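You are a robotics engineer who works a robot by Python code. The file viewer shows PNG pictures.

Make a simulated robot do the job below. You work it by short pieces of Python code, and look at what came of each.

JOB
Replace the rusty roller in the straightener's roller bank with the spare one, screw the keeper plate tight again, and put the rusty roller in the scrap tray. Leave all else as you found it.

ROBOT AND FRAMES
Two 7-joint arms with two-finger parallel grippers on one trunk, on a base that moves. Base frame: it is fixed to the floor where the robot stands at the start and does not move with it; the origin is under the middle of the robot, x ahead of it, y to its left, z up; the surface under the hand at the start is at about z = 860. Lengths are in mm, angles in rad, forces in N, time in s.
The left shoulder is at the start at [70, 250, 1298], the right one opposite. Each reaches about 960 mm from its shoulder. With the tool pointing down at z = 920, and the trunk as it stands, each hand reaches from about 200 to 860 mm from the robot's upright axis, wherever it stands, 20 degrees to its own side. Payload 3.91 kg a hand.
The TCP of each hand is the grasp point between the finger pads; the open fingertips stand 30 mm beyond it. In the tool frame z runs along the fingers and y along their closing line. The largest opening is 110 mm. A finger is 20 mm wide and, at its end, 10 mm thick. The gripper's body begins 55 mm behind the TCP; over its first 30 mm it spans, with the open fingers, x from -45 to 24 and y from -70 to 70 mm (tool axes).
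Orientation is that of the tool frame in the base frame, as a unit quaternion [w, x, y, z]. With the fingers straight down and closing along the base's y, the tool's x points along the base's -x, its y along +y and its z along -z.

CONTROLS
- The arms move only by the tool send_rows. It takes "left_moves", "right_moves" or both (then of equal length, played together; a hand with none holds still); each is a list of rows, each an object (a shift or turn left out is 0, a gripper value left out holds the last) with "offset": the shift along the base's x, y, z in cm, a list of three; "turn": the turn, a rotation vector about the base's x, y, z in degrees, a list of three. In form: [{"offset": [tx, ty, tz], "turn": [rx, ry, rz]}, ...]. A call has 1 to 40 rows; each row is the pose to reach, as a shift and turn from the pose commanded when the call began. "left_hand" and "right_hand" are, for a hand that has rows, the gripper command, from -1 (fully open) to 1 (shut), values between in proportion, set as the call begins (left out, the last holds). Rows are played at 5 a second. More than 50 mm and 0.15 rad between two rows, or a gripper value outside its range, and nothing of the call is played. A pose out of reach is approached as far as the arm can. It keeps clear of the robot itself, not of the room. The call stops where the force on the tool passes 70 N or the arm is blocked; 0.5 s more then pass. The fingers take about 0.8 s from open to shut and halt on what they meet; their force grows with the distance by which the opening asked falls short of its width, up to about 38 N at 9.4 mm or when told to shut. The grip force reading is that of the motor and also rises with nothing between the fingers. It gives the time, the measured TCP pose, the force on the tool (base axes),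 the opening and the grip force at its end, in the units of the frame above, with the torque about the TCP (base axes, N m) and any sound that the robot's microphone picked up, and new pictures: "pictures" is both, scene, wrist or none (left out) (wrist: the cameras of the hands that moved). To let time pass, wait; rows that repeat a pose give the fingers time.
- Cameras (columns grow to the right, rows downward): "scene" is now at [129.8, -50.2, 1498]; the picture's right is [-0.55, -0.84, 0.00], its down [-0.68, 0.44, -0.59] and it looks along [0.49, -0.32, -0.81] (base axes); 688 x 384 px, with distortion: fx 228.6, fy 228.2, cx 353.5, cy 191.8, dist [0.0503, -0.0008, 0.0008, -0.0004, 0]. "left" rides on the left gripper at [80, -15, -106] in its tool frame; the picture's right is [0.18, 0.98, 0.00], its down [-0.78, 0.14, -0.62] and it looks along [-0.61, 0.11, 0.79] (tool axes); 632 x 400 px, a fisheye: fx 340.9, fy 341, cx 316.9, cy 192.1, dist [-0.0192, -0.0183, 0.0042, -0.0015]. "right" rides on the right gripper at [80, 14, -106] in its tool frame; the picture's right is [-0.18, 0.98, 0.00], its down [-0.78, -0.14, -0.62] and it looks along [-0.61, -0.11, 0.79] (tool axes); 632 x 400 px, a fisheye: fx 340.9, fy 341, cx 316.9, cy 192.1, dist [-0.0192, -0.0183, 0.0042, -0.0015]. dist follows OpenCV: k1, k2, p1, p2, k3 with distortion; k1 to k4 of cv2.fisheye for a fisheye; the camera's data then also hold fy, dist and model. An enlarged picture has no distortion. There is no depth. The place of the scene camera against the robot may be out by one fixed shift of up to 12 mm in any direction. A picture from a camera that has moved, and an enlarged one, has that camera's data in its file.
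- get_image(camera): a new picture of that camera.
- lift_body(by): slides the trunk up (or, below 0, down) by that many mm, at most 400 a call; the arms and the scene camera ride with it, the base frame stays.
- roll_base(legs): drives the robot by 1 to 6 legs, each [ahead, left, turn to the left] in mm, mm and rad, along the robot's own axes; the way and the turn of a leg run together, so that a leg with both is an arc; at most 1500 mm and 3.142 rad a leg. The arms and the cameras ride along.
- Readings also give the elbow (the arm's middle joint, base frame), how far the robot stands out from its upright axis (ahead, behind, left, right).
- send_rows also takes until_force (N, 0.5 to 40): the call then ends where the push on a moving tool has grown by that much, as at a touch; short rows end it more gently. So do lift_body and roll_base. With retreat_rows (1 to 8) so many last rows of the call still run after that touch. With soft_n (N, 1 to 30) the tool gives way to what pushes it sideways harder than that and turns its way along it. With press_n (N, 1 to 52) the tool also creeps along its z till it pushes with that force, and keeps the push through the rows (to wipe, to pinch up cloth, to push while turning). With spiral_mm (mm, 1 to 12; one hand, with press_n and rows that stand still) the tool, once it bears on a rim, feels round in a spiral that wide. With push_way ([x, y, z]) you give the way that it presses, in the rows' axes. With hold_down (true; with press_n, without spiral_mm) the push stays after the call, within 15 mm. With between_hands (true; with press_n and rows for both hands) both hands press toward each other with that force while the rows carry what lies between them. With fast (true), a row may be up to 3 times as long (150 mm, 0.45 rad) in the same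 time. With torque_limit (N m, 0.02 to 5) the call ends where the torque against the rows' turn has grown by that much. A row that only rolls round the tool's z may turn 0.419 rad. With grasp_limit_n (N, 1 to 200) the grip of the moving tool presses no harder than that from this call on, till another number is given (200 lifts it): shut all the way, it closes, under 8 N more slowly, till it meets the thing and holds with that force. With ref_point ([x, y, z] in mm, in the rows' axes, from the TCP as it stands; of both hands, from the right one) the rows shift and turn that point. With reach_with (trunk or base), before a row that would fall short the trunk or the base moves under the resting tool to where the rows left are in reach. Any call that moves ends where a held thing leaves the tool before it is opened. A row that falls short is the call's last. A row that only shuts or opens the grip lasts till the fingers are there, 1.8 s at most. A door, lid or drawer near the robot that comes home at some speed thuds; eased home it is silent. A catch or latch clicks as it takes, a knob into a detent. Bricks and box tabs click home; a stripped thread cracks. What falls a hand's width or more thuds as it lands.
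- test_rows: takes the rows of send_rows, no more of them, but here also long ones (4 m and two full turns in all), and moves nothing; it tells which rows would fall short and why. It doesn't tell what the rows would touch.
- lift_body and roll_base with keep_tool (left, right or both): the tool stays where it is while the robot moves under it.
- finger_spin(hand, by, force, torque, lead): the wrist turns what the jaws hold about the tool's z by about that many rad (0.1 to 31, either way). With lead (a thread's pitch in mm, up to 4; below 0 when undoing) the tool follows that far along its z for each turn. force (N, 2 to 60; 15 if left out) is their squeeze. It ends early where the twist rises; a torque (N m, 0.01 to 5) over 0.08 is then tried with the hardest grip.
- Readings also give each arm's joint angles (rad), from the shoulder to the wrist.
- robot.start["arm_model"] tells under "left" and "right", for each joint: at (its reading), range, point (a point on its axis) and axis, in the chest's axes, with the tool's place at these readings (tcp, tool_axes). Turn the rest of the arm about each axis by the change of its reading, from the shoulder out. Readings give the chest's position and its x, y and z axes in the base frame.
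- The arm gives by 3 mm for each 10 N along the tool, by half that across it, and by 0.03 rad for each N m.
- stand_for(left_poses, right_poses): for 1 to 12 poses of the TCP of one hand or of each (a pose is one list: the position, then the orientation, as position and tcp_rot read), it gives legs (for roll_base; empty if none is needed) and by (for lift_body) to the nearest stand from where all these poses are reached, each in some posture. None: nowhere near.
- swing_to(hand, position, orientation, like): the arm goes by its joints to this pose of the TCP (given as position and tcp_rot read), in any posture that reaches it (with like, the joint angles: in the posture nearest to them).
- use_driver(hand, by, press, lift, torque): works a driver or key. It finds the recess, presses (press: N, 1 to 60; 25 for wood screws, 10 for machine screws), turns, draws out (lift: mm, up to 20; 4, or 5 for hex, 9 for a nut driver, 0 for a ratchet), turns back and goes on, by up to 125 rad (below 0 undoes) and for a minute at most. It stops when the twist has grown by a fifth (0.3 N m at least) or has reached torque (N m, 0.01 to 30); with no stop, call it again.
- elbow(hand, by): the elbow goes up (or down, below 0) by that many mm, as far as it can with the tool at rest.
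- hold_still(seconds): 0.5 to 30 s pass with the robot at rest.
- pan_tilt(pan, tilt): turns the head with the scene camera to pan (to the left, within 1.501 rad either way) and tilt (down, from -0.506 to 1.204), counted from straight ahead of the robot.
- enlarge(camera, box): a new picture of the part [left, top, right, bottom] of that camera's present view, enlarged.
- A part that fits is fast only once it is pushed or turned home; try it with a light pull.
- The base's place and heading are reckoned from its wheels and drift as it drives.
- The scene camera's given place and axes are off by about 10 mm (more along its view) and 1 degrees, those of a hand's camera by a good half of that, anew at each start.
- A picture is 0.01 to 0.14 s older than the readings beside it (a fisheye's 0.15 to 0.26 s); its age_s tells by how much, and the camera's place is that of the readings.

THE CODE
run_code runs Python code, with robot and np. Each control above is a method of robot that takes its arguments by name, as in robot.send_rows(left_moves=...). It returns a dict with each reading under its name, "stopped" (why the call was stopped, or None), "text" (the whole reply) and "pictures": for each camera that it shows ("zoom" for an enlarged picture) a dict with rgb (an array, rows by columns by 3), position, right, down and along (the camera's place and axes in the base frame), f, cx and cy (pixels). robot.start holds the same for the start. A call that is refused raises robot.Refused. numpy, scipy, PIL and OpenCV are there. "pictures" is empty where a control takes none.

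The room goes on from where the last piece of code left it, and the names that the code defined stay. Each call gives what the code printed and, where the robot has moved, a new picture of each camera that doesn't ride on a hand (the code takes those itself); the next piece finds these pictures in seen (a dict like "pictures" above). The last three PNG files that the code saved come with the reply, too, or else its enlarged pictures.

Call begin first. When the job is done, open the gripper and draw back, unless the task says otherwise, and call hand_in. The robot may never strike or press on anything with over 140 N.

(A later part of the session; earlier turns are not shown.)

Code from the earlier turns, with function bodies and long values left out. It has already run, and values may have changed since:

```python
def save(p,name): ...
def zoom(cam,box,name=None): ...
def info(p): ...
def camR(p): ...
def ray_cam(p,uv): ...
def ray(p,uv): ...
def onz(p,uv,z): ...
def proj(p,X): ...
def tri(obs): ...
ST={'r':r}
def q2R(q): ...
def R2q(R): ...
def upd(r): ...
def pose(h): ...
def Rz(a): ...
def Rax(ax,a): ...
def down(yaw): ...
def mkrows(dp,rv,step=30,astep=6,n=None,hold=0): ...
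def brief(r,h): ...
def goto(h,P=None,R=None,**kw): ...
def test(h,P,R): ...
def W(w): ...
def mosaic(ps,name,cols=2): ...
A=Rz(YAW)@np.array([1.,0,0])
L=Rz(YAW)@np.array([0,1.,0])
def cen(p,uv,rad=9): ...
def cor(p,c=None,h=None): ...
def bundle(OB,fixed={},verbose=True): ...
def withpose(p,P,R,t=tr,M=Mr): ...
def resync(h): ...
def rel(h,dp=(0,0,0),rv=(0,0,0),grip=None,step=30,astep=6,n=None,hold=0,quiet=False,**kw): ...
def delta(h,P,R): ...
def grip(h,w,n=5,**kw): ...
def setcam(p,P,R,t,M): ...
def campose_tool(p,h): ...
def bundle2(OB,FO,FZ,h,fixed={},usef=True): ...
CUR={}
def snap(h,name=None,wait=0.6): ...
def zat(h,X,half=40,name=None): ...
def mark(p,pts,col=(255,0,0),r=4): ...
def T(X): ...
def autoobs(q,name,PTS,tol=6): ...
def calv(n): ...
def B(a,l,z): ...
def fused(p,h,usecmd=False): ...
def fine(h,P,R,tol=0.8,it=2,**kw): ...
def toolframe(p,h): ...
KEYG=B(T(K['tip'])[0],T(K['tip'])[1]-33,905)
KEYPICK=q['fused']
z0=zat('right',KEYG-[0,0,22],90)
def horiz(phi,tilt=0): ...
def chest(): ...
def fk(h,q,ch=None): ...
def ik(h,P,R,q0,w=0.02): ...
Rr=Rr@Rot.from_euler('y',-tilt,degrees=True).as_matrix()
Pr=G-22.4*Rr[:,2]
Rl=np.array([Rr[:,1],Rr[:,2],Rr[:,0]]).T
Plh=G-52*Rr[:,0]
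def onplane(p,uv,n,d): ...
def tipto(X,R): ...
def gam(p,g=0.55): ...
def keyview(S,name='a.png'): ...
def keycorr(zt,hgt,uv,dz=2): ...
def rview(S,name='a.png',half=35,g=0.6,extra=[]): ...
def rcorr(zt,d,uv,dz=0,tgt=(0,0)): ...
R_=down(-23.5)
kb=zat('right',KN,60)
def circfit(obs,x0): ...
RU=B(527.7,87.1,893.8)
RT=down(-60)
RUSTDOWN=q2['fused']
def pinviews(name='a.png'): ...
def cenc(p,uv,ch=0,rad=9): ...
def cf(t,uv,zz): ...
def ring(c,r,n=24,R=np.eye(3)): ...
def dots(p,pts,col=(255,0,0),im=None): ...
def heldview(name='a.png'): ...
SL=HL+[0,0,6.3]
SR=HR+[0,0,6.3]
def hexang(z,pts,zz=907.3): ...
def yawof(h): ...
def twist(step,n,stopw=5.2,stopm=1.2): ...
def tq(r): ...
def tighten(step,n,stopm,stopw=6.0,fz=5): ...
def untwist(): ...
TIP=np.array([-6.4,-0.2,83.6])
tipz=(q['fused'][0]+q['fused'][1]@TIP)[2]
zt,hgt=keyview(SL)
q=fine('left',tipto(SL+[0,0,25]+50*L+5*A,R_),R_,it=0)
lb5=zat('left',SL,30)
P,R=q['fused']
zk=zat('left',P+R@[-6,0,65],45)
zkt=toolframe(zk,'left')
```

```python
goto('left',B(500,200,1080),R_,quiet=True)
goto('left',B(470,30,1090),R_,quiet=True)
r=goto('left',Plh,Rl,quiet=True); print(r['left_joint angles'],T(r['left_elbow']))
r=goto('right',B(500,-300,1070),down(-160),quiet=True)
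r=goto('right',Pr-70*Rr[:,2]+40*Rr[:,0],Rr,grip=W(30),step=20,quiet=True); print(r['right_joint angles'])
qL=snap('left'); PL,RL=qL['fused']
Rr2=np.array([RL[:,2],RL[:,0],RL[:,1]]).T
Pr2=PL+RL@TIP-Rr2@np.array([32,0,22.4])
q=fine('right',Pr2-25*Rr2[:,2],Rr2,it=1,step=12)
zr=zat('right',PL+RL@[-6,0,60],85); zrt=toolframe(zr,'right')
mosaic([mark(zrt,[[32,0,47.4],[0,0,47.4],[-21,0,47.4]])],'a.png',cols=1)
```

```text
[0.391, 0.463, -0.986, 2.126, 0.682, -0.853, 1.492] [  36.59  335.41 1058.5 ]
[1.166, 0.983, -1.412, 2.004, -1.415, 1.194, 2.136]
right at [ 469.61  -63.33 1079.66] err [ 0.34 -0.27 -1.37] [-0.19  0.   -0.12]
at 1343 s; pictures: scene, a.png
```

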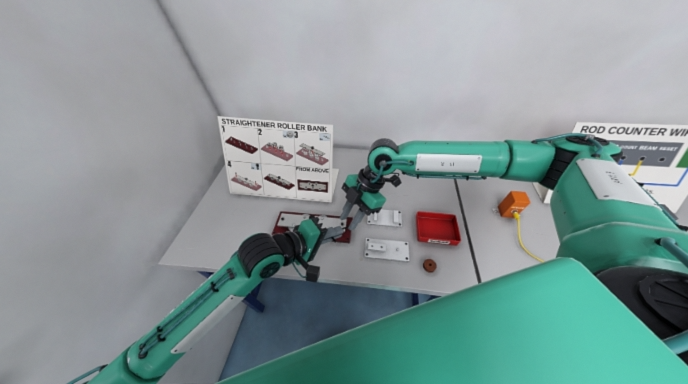

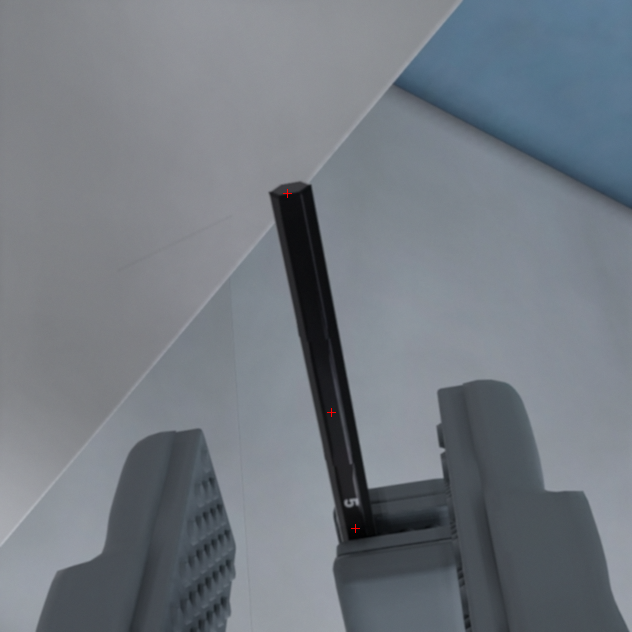

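```python
PR,RR=CUR['right']['fused']
r=rel('right',RR@np.array([0,0.2,25.5]),n=8,until_force=4)
if not r['stopped']:
    r=grip('right',0,n=7,grasp_limit_n=20); print(r['left_ft_force'])
    if r['right_grasp_force']>12 and r['right_gripper_width']>3:
        r=grip('left',36,n=5,quiet=True); print(r['right_gripper_width'])
        r=rel('left',-60*RL[:,2],step=10,quiet=True)
qR=snap('right'); PR,RR=qR['fused']; qL=snap('left')
zr=zat('right',PR+RR@[-10,0,22],110); zrt=toolframe(zr,'right')
z=zat('left',PR+RR@[-50,0,22],70)
kr=np.array([[32.5,0,22.4],[-57.5,0,22.4],[-57.5,33,22.4]])
mosaic([mark(zrt,kr),mark(z,PR+kr@RR.T)],'a.png')
```

```text
right t 1344.7 pos [ 402.9 -233.7 1057.8] q [-0.151, 0.791, -0.553, -0.213] F [-1.1, 0.2, 0.6] M [0.01, 0.02, 0.0] w 29.6 g 0.1 stop None
   > right joints allow a turn about the tool's z of: [0.698, -5.236]
   read-cmd [ 2.02 -0.41  0.16] [-0.03 -0.02  0.  ]
right t 1347.2 pos [ 401.1 -232.7 1058.1] q [-0.152, 0.791, -0.554, -0.213] F [-1.7, -1.4, -0.1] M [-0.04, -0.01, 0.08] w 5.0 g 20.0 stop None
   > right joints allow a turn about the tool's z of: [0.698, -5.236]
   read-cmd [0.22 0.59 0.46] [ 0.03 -0.06 -0.11]
[1.7, 1.2, -0.4]
5.0
at 1352 s; pictures: scene, a.png
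```

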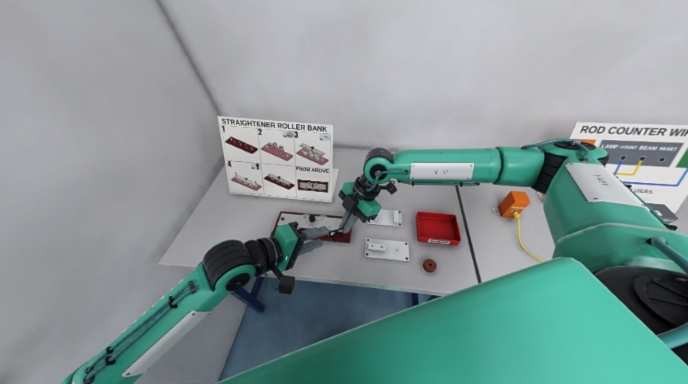

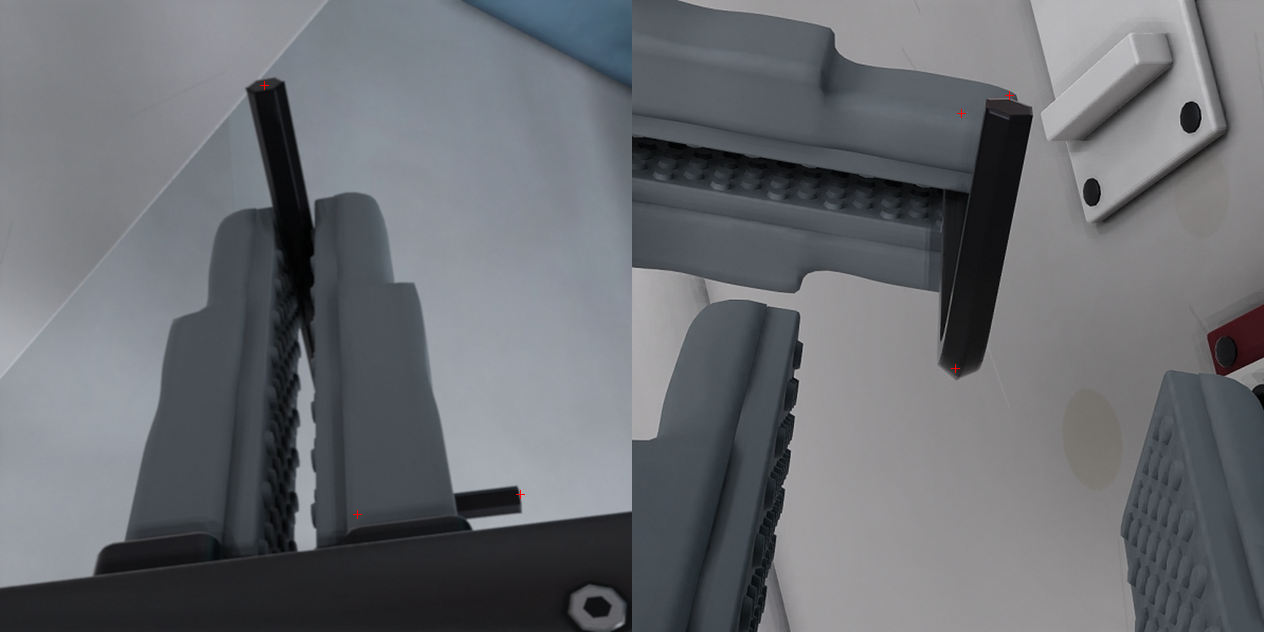

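```python
r=rel('left',-40*RL[:,2],quiet=True)
r=goto('left',(400,60,1110),R_,grip=-1,quiet=True); print(T(r['left_elbow']))
KP=KEYPICK[0].copy()
r=goto('right',KP+[0,0,140],down(-113.5),quiet=True); print(r['right_joint angles'])
q=fine('right',KP+[0,0,30],down(-113.5),it=0,step=20)
q=fine('right',KP+[0,0,6],down(-113.5),it=1,step=8)
z=zat('right',KEYG-[0,0,22],90)
mosaic([z0,z],'a.png')
```

```text
[  86.22  476.83 1237.5 ]
[1.271, 0.916, -1.592, 1.859, -1.815, 1.372, -0.188]
right at [ 600.65 -157.12  933.2 ] err [ 0.43 -1.41  2.45] [-0.27 -0.21  0.16]
right at [ 600.63 -159.19  911.38] err [0.44 0.65 0.26] [ 0.21  0.12 -0.24]
at 1366 s; pictures: scene, a.png
```

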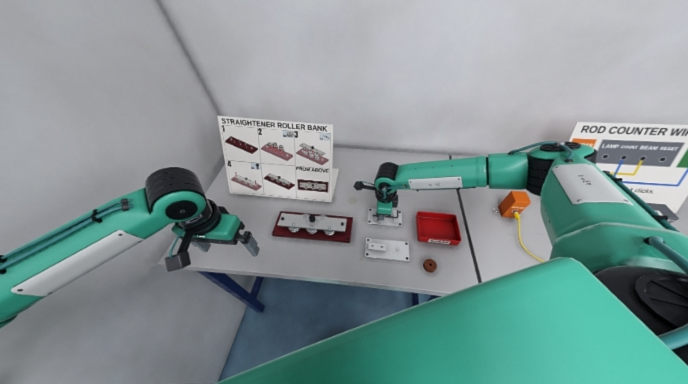

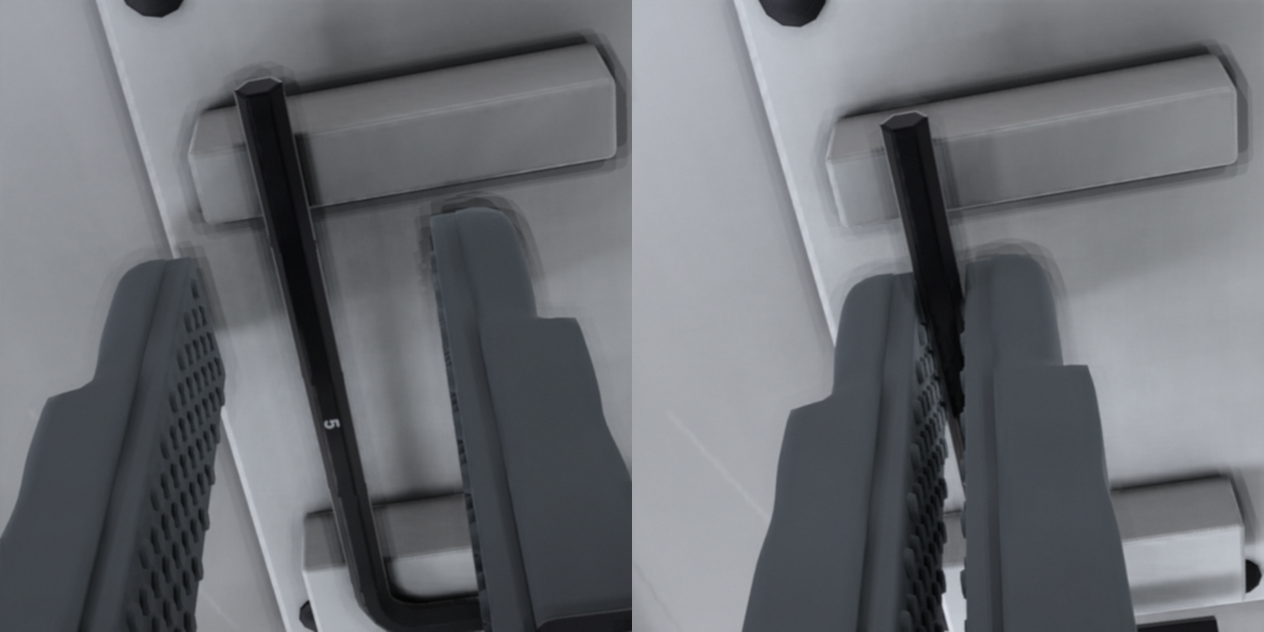

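```python
r=rel('right',1.0*L+[0,0,-1],n=2,hold=1,quiet=True)
r=rel('right',(0,0,-9),n=18,until_force=2)
r=grip('right',28,n=6,quiet=True); resync('right')
r=rel('right',(0,0,20),step=5,quiet=True)
q=fine('right',(470,-385,965),down(-113.5),it=0,grip=-1); kb2=zat('right',(474,-398,880),95)
mosaic([kb,kb2],'a.png')
```

```text
right t 1370.4 pos [ 488.1 -386.2  905.3] q [0.002, 0.835, 0.55, 0.0] F [-0.2, 0.9, -0.6] M [0.02, 0.0, 0.0] w 5.0 g 19.4 stop stopped in row 15 (right hand): the force on the tool changed by as much as was asked; the commanded pose now lies on the row's line, as far along as the tool got
   > right joints allow a turn about the tool's z of: [3.316, -2.793]
   > stopped in row 15 (right hand): the force on the tool changed by as much as was asked; the commanded pose now lies on the row's line, as far along as the tool got
   read-cmd [ 0.36 -1.63  3.92] [ 0.02 -0.01  0.  ]
   (resynced)
right at [ 585.62 -166.23  964.52] err [-1.08  0.57  0.48] [-0.08  0.21  0.08]
at 1375 s; pictures: scene, a.png
```

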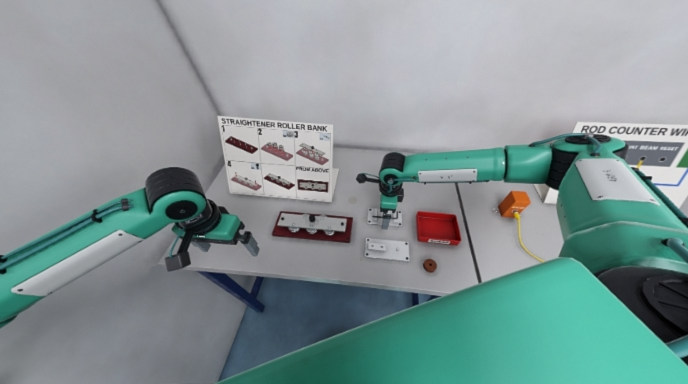

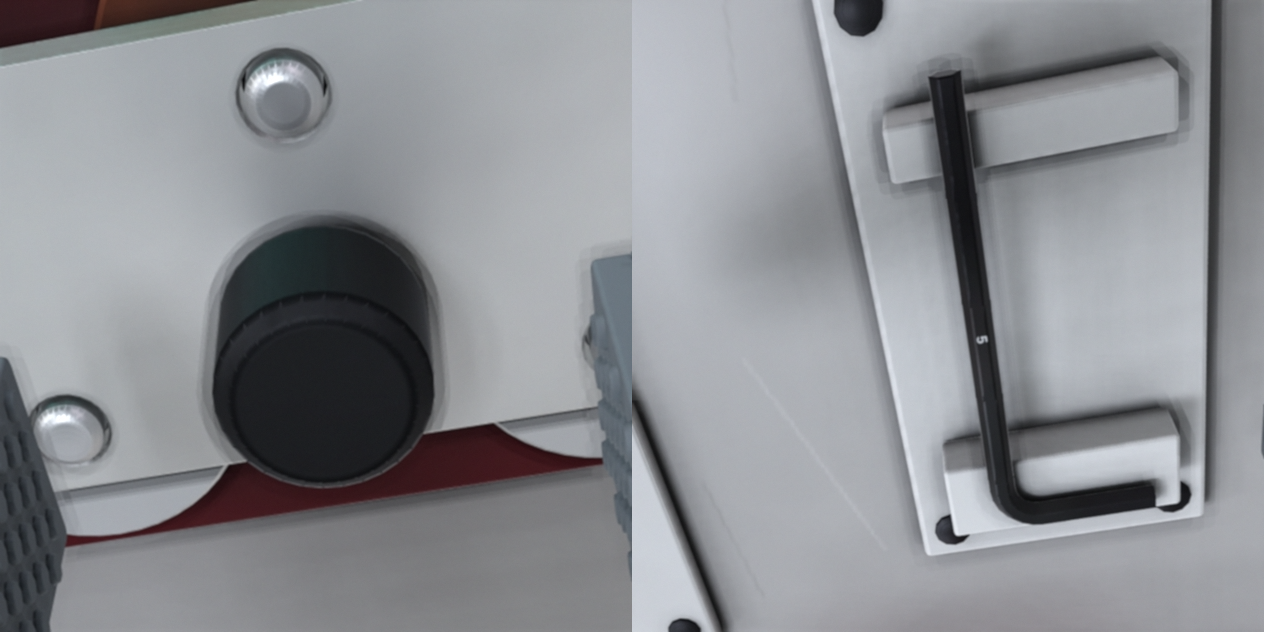

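```python
goto('right',B(540,-300,1020),down(-60),step=25,quiet=True,grip=W(80))
q=fine('right',B(540,-355,1020),down(-23.5),it=0,grip=-1); TQ=q
RD0=RUSTDOWN[0].copy(); RC=RD0.copy(); RC[2]=876
goto('right',RD0+[0,0,100],RT,step=25,quiet=True,grip=W(60))
q=fine('right',RD0+[0,0,28],RT,it=0,step=15)
zt,d=rview(RC,'b.png',half=85,g=0.8)
save(TQ,'a.png')
```

```text
right at [ 541.01 -353.38 1020.99] err [-1.01 -1.62 -0.99] [ 0.01 -0.    0.03]
right at [ 439.15 -321.11  918.29] err [ 0.48 -1.28  3.47] [ 0.14 -0.18 -0.02]
depth 42.29082356804986
at 1383 s; pictures: scene, b.png, a.png
```

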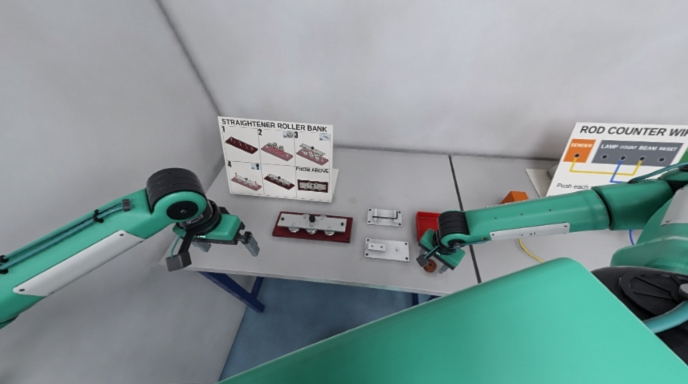

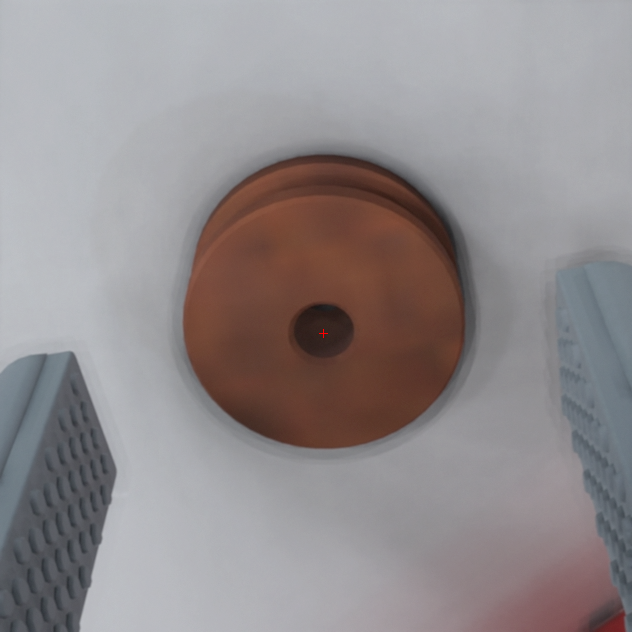

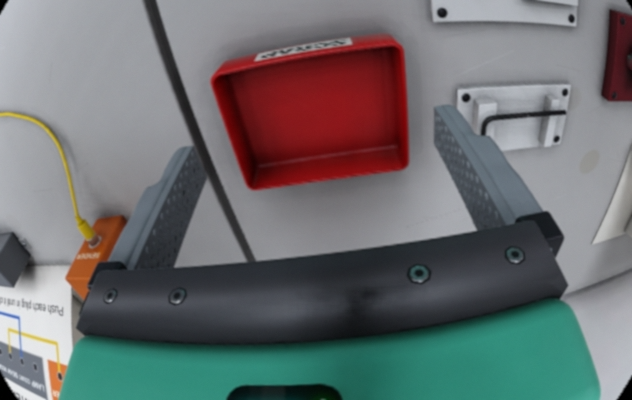

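```python
rim=onz(TQ,[(213,78),(402,42),(408,167),(249,190)],890); print(T(rim)); TC=rim.mean(0); TC[2]=862
r=rel('right',(0,0,-24.5),n=12,until_force=3)
r=grip('right',0,n=7,grasp_limit_n=25)
r=rel('right',(0,0,80),step=12,quiet=True); print(r['right_gripper_width'],r['right_ft_force'])
RT2=down(-40)
goto('right',TC+[0,0,110],RT2,step=20,quiet=True)
q=fine('right',TC+[0,0,70],RT2,it=0,step=15); save(q,'a.png')
```

```text
[[ 530.72 -426.88  890.  ]
 [ 528.48 -289.04  890.  ]
 [ 637.13 -289.68  890.  ]
 [ 637.34 -429.71  890.  ]]
right t 1386.2 pos [ 272.7 -470.2  897.5] q [-0.001, 0.5, 0.866, -0.002] F [-0.3, 0.0, 0.0] M [0.01, -0.02, 0.06] w 60.3 g 0.1 stop None
   > right joints allow a turn about the tool's z of: [4.014, -2.269]
   read-cmd [-1.98 -0.61  3.71] [-0.    0.03 -0.02]
right t 1388.6 pos [ 272.7 -470.4  897.8] q [0.0, 0.5, 0.866, 0.0] F [-0.8, 0.5, 0.2] M [-0.02, -0.01, 0.0] w 39.1 g 22.8 stop None
   > right joints allow a turn about the tool's z of: [4.014, -2.269]
   read-cmd [-1.98 -0.81  4.01] [ 0.14 -0.18 -0.02]
   (resynced)
39.1 [-0.2, -0.3, -1.6]
right t 1392.4 pos [ 394.8 -563.8  967.5] q [0.003, 0.343, 0.939, 0.0] F [0.1, -0.7, -1.5] M [0.04, -0.02, 0.01] w 39.1 g 22.2 stop None
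   > right joints allow a turn about the tool's z of: [4.712, -1.222]
   read-cmd [ 2.85 -2.1  -4.5 ] [-0.12 -0.32 -0.13]
   (resynced)
right at [ 581.48 -358.18  934.95] err [ 1.94 -0.64 -2.95] [-0.11 -0.42 -0.  ]
at 1394 s; pictures: scene, a.png
```

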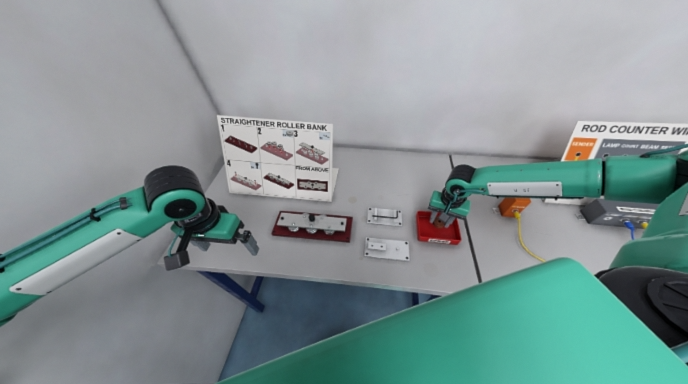

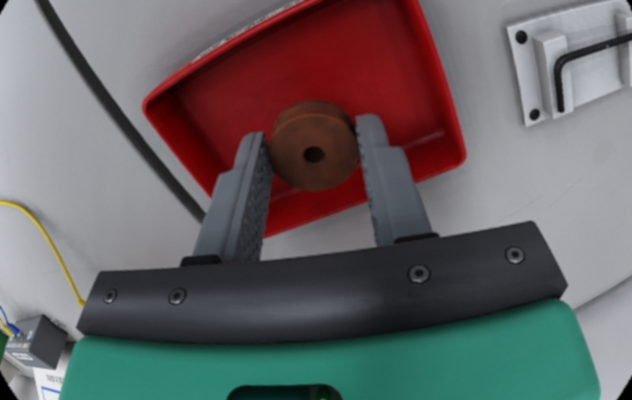

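```python
r=rel('right',(0,0,-24),n=8,until_force=3,quiet=True)
if not r['stopped']: r=rel('right',(0,0,-20),n=25,until_force=3)
r=grip('right',56,n=6,quiet=True); resync('right')
r=rel('right',(0,0,50),step=10,quiet=True)
q=fine('right',B(540,-355,1020),down(-23.5),it=0,grip=-1); a1=q
goto('right',B(480,-100,1030),R_,step=25,quiet=True)
q=fine('right',B(470,85,1000),R_,it=0); a2=q
zb1=zat('right',SR-[0,0,10],45); zb2=zat('right',SL-[0,0,10],45); zb3=zat('right',RU,70)
mosaic([a1,a2],'a.png'); mosaic([zb1,zb2,zb3],'b.png',cols=3)
```

```text
right t 1399.7 pos [ 390.1 -559.6  901.5] q [-0.002, 0.342, 0.94, 0.0] F [-0.3, 0.0, 0.3] M [0.03, -0.04, 0.04] w 39.1 g 22.9 stop stopped in row 15 (right hand): the force on the tool changed by as much as was asked; the commanded pose now lies on the row's line, as far along as the tool got
   > right joints allow a turn about the tool's z of: [4.712, -1.222]
   > stopped in row 15 (right hand): the force on the tool changed by as much as was asked; the commanded pose now lies on the row's line, as far along as the tool got
   read-cmd [-0.32  0.74 10.55] [-0.03 -0.2   0.01]
   (resynced)
right at [ 538.43 -356.6  1020.65] err [ 1.57  1.6  -0.65] [-0.18  0.1  -0.35]
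right at [ 472.94   84.24 1000.81] err [-2.94  0.76 -0.81] [ 0.12 -0.05  0.17]
at 1410 s; pictures: scene, a.png, b.png
```

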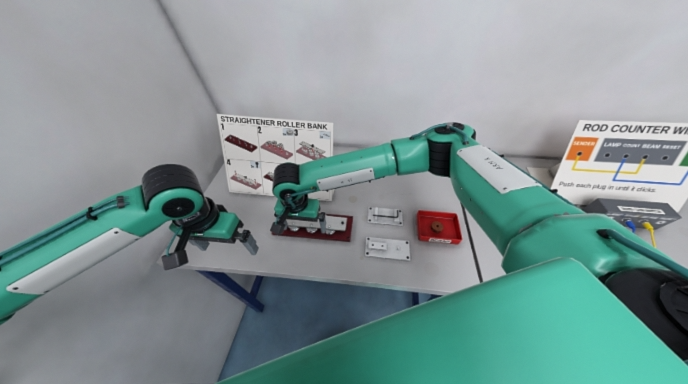

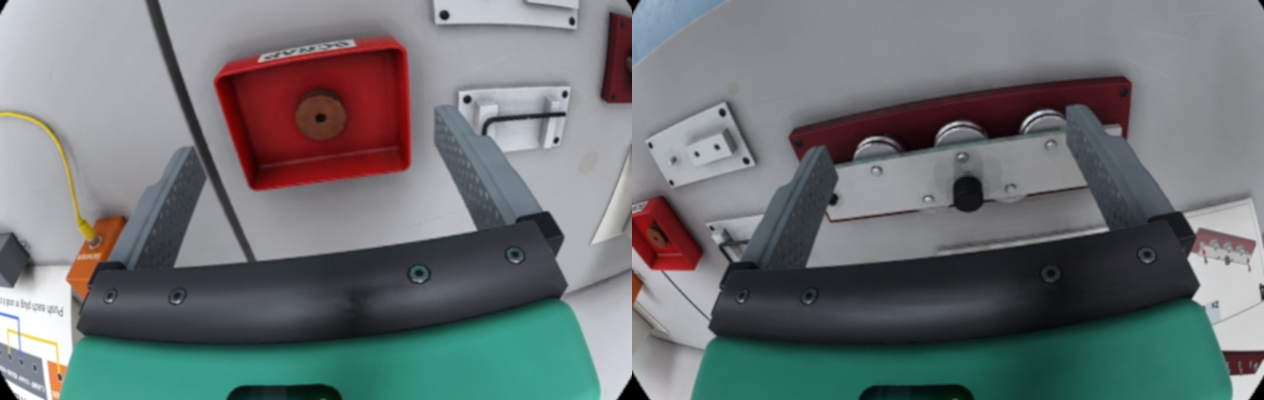

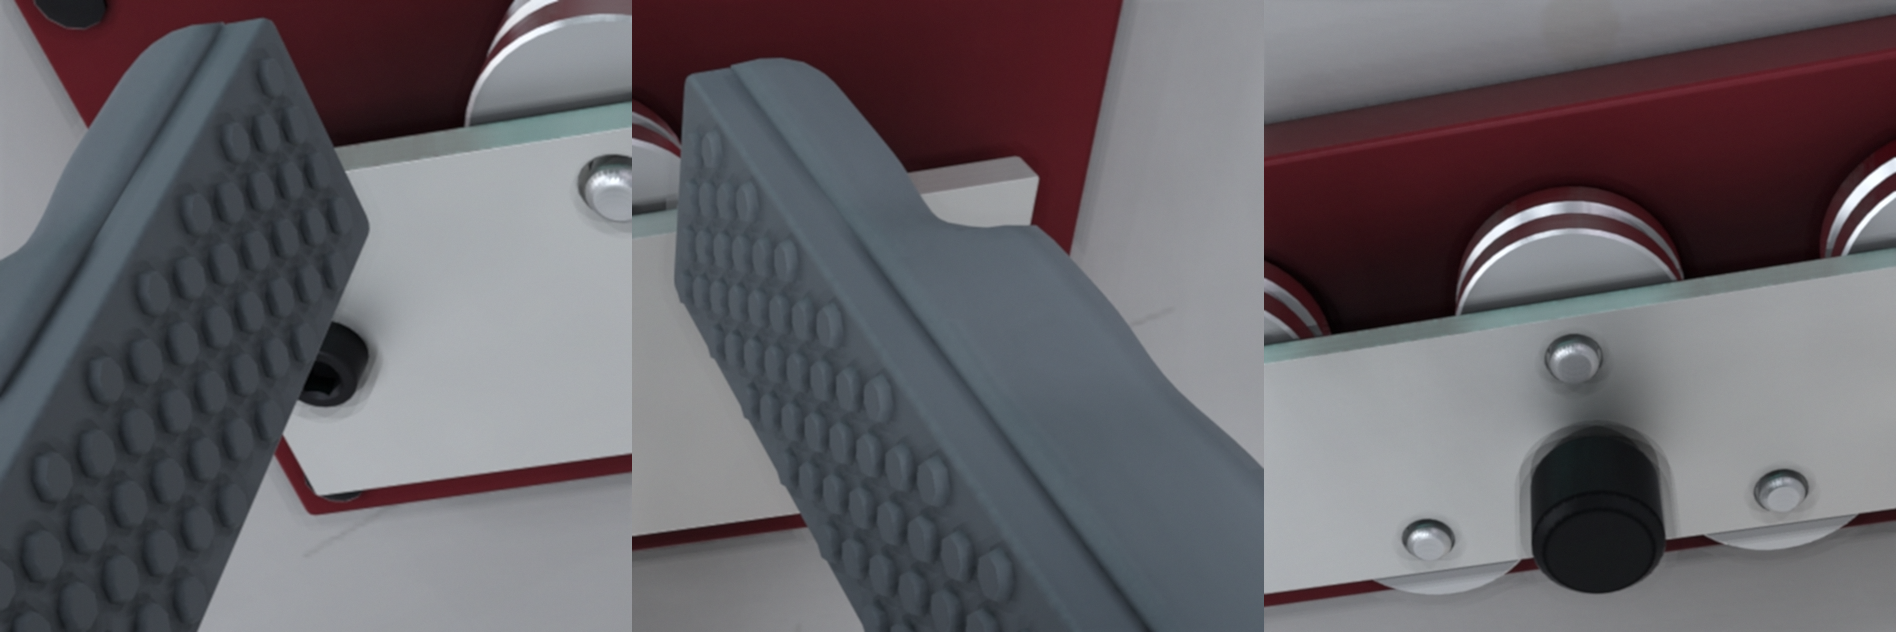

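```python
goto('right',B(450,-150,1100),R_,step=25,quiet=True)
goto('right',B(450,-330,1150),down(-40),step=25,quiet=True)
r=upd(robot.hold_still(seconds=2)); print(r['left_gripper_width'],r['right_gripper_width'],r['left_position'],r['right_position'])
s6=zoom('scene',[262,195,362,255],'a.png'); s7=zoom('scene',[352,195,472,275],'b.png')
```

```text
109.9 109.9 [400.2, 59.4, 1109.0] [279.3, -479.1, 1149.9]
at 1418 s; pictures: scene, a.png, b.png
```

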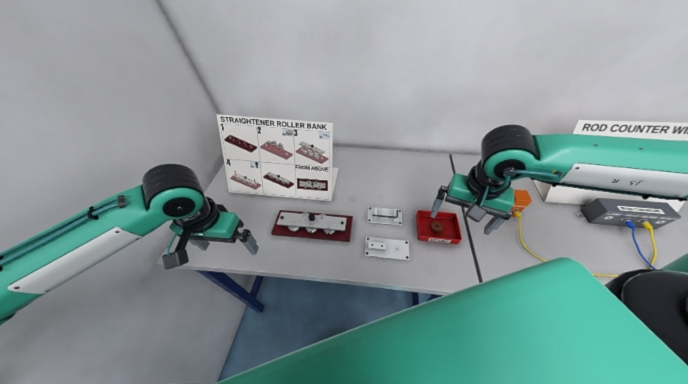

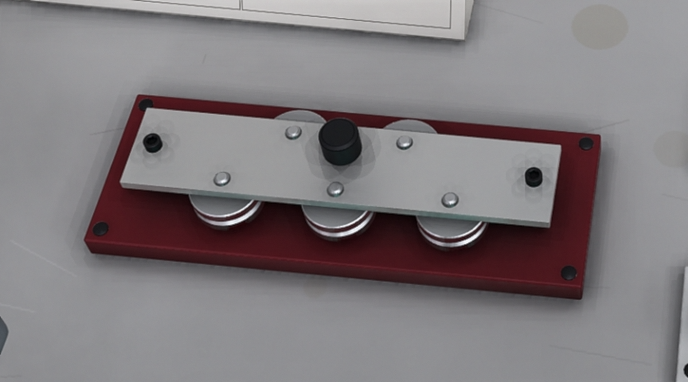

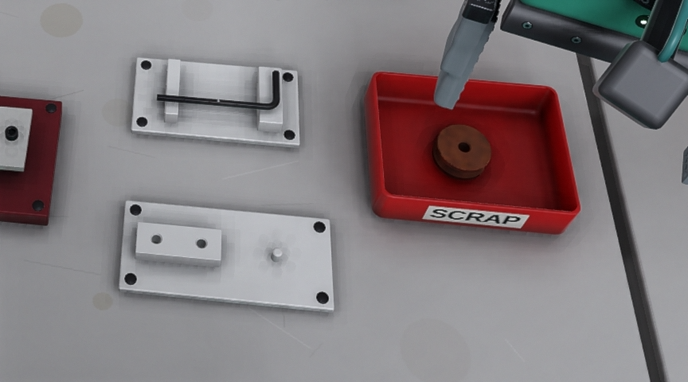

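Request:
hand_in()

```text
Handed in.
```

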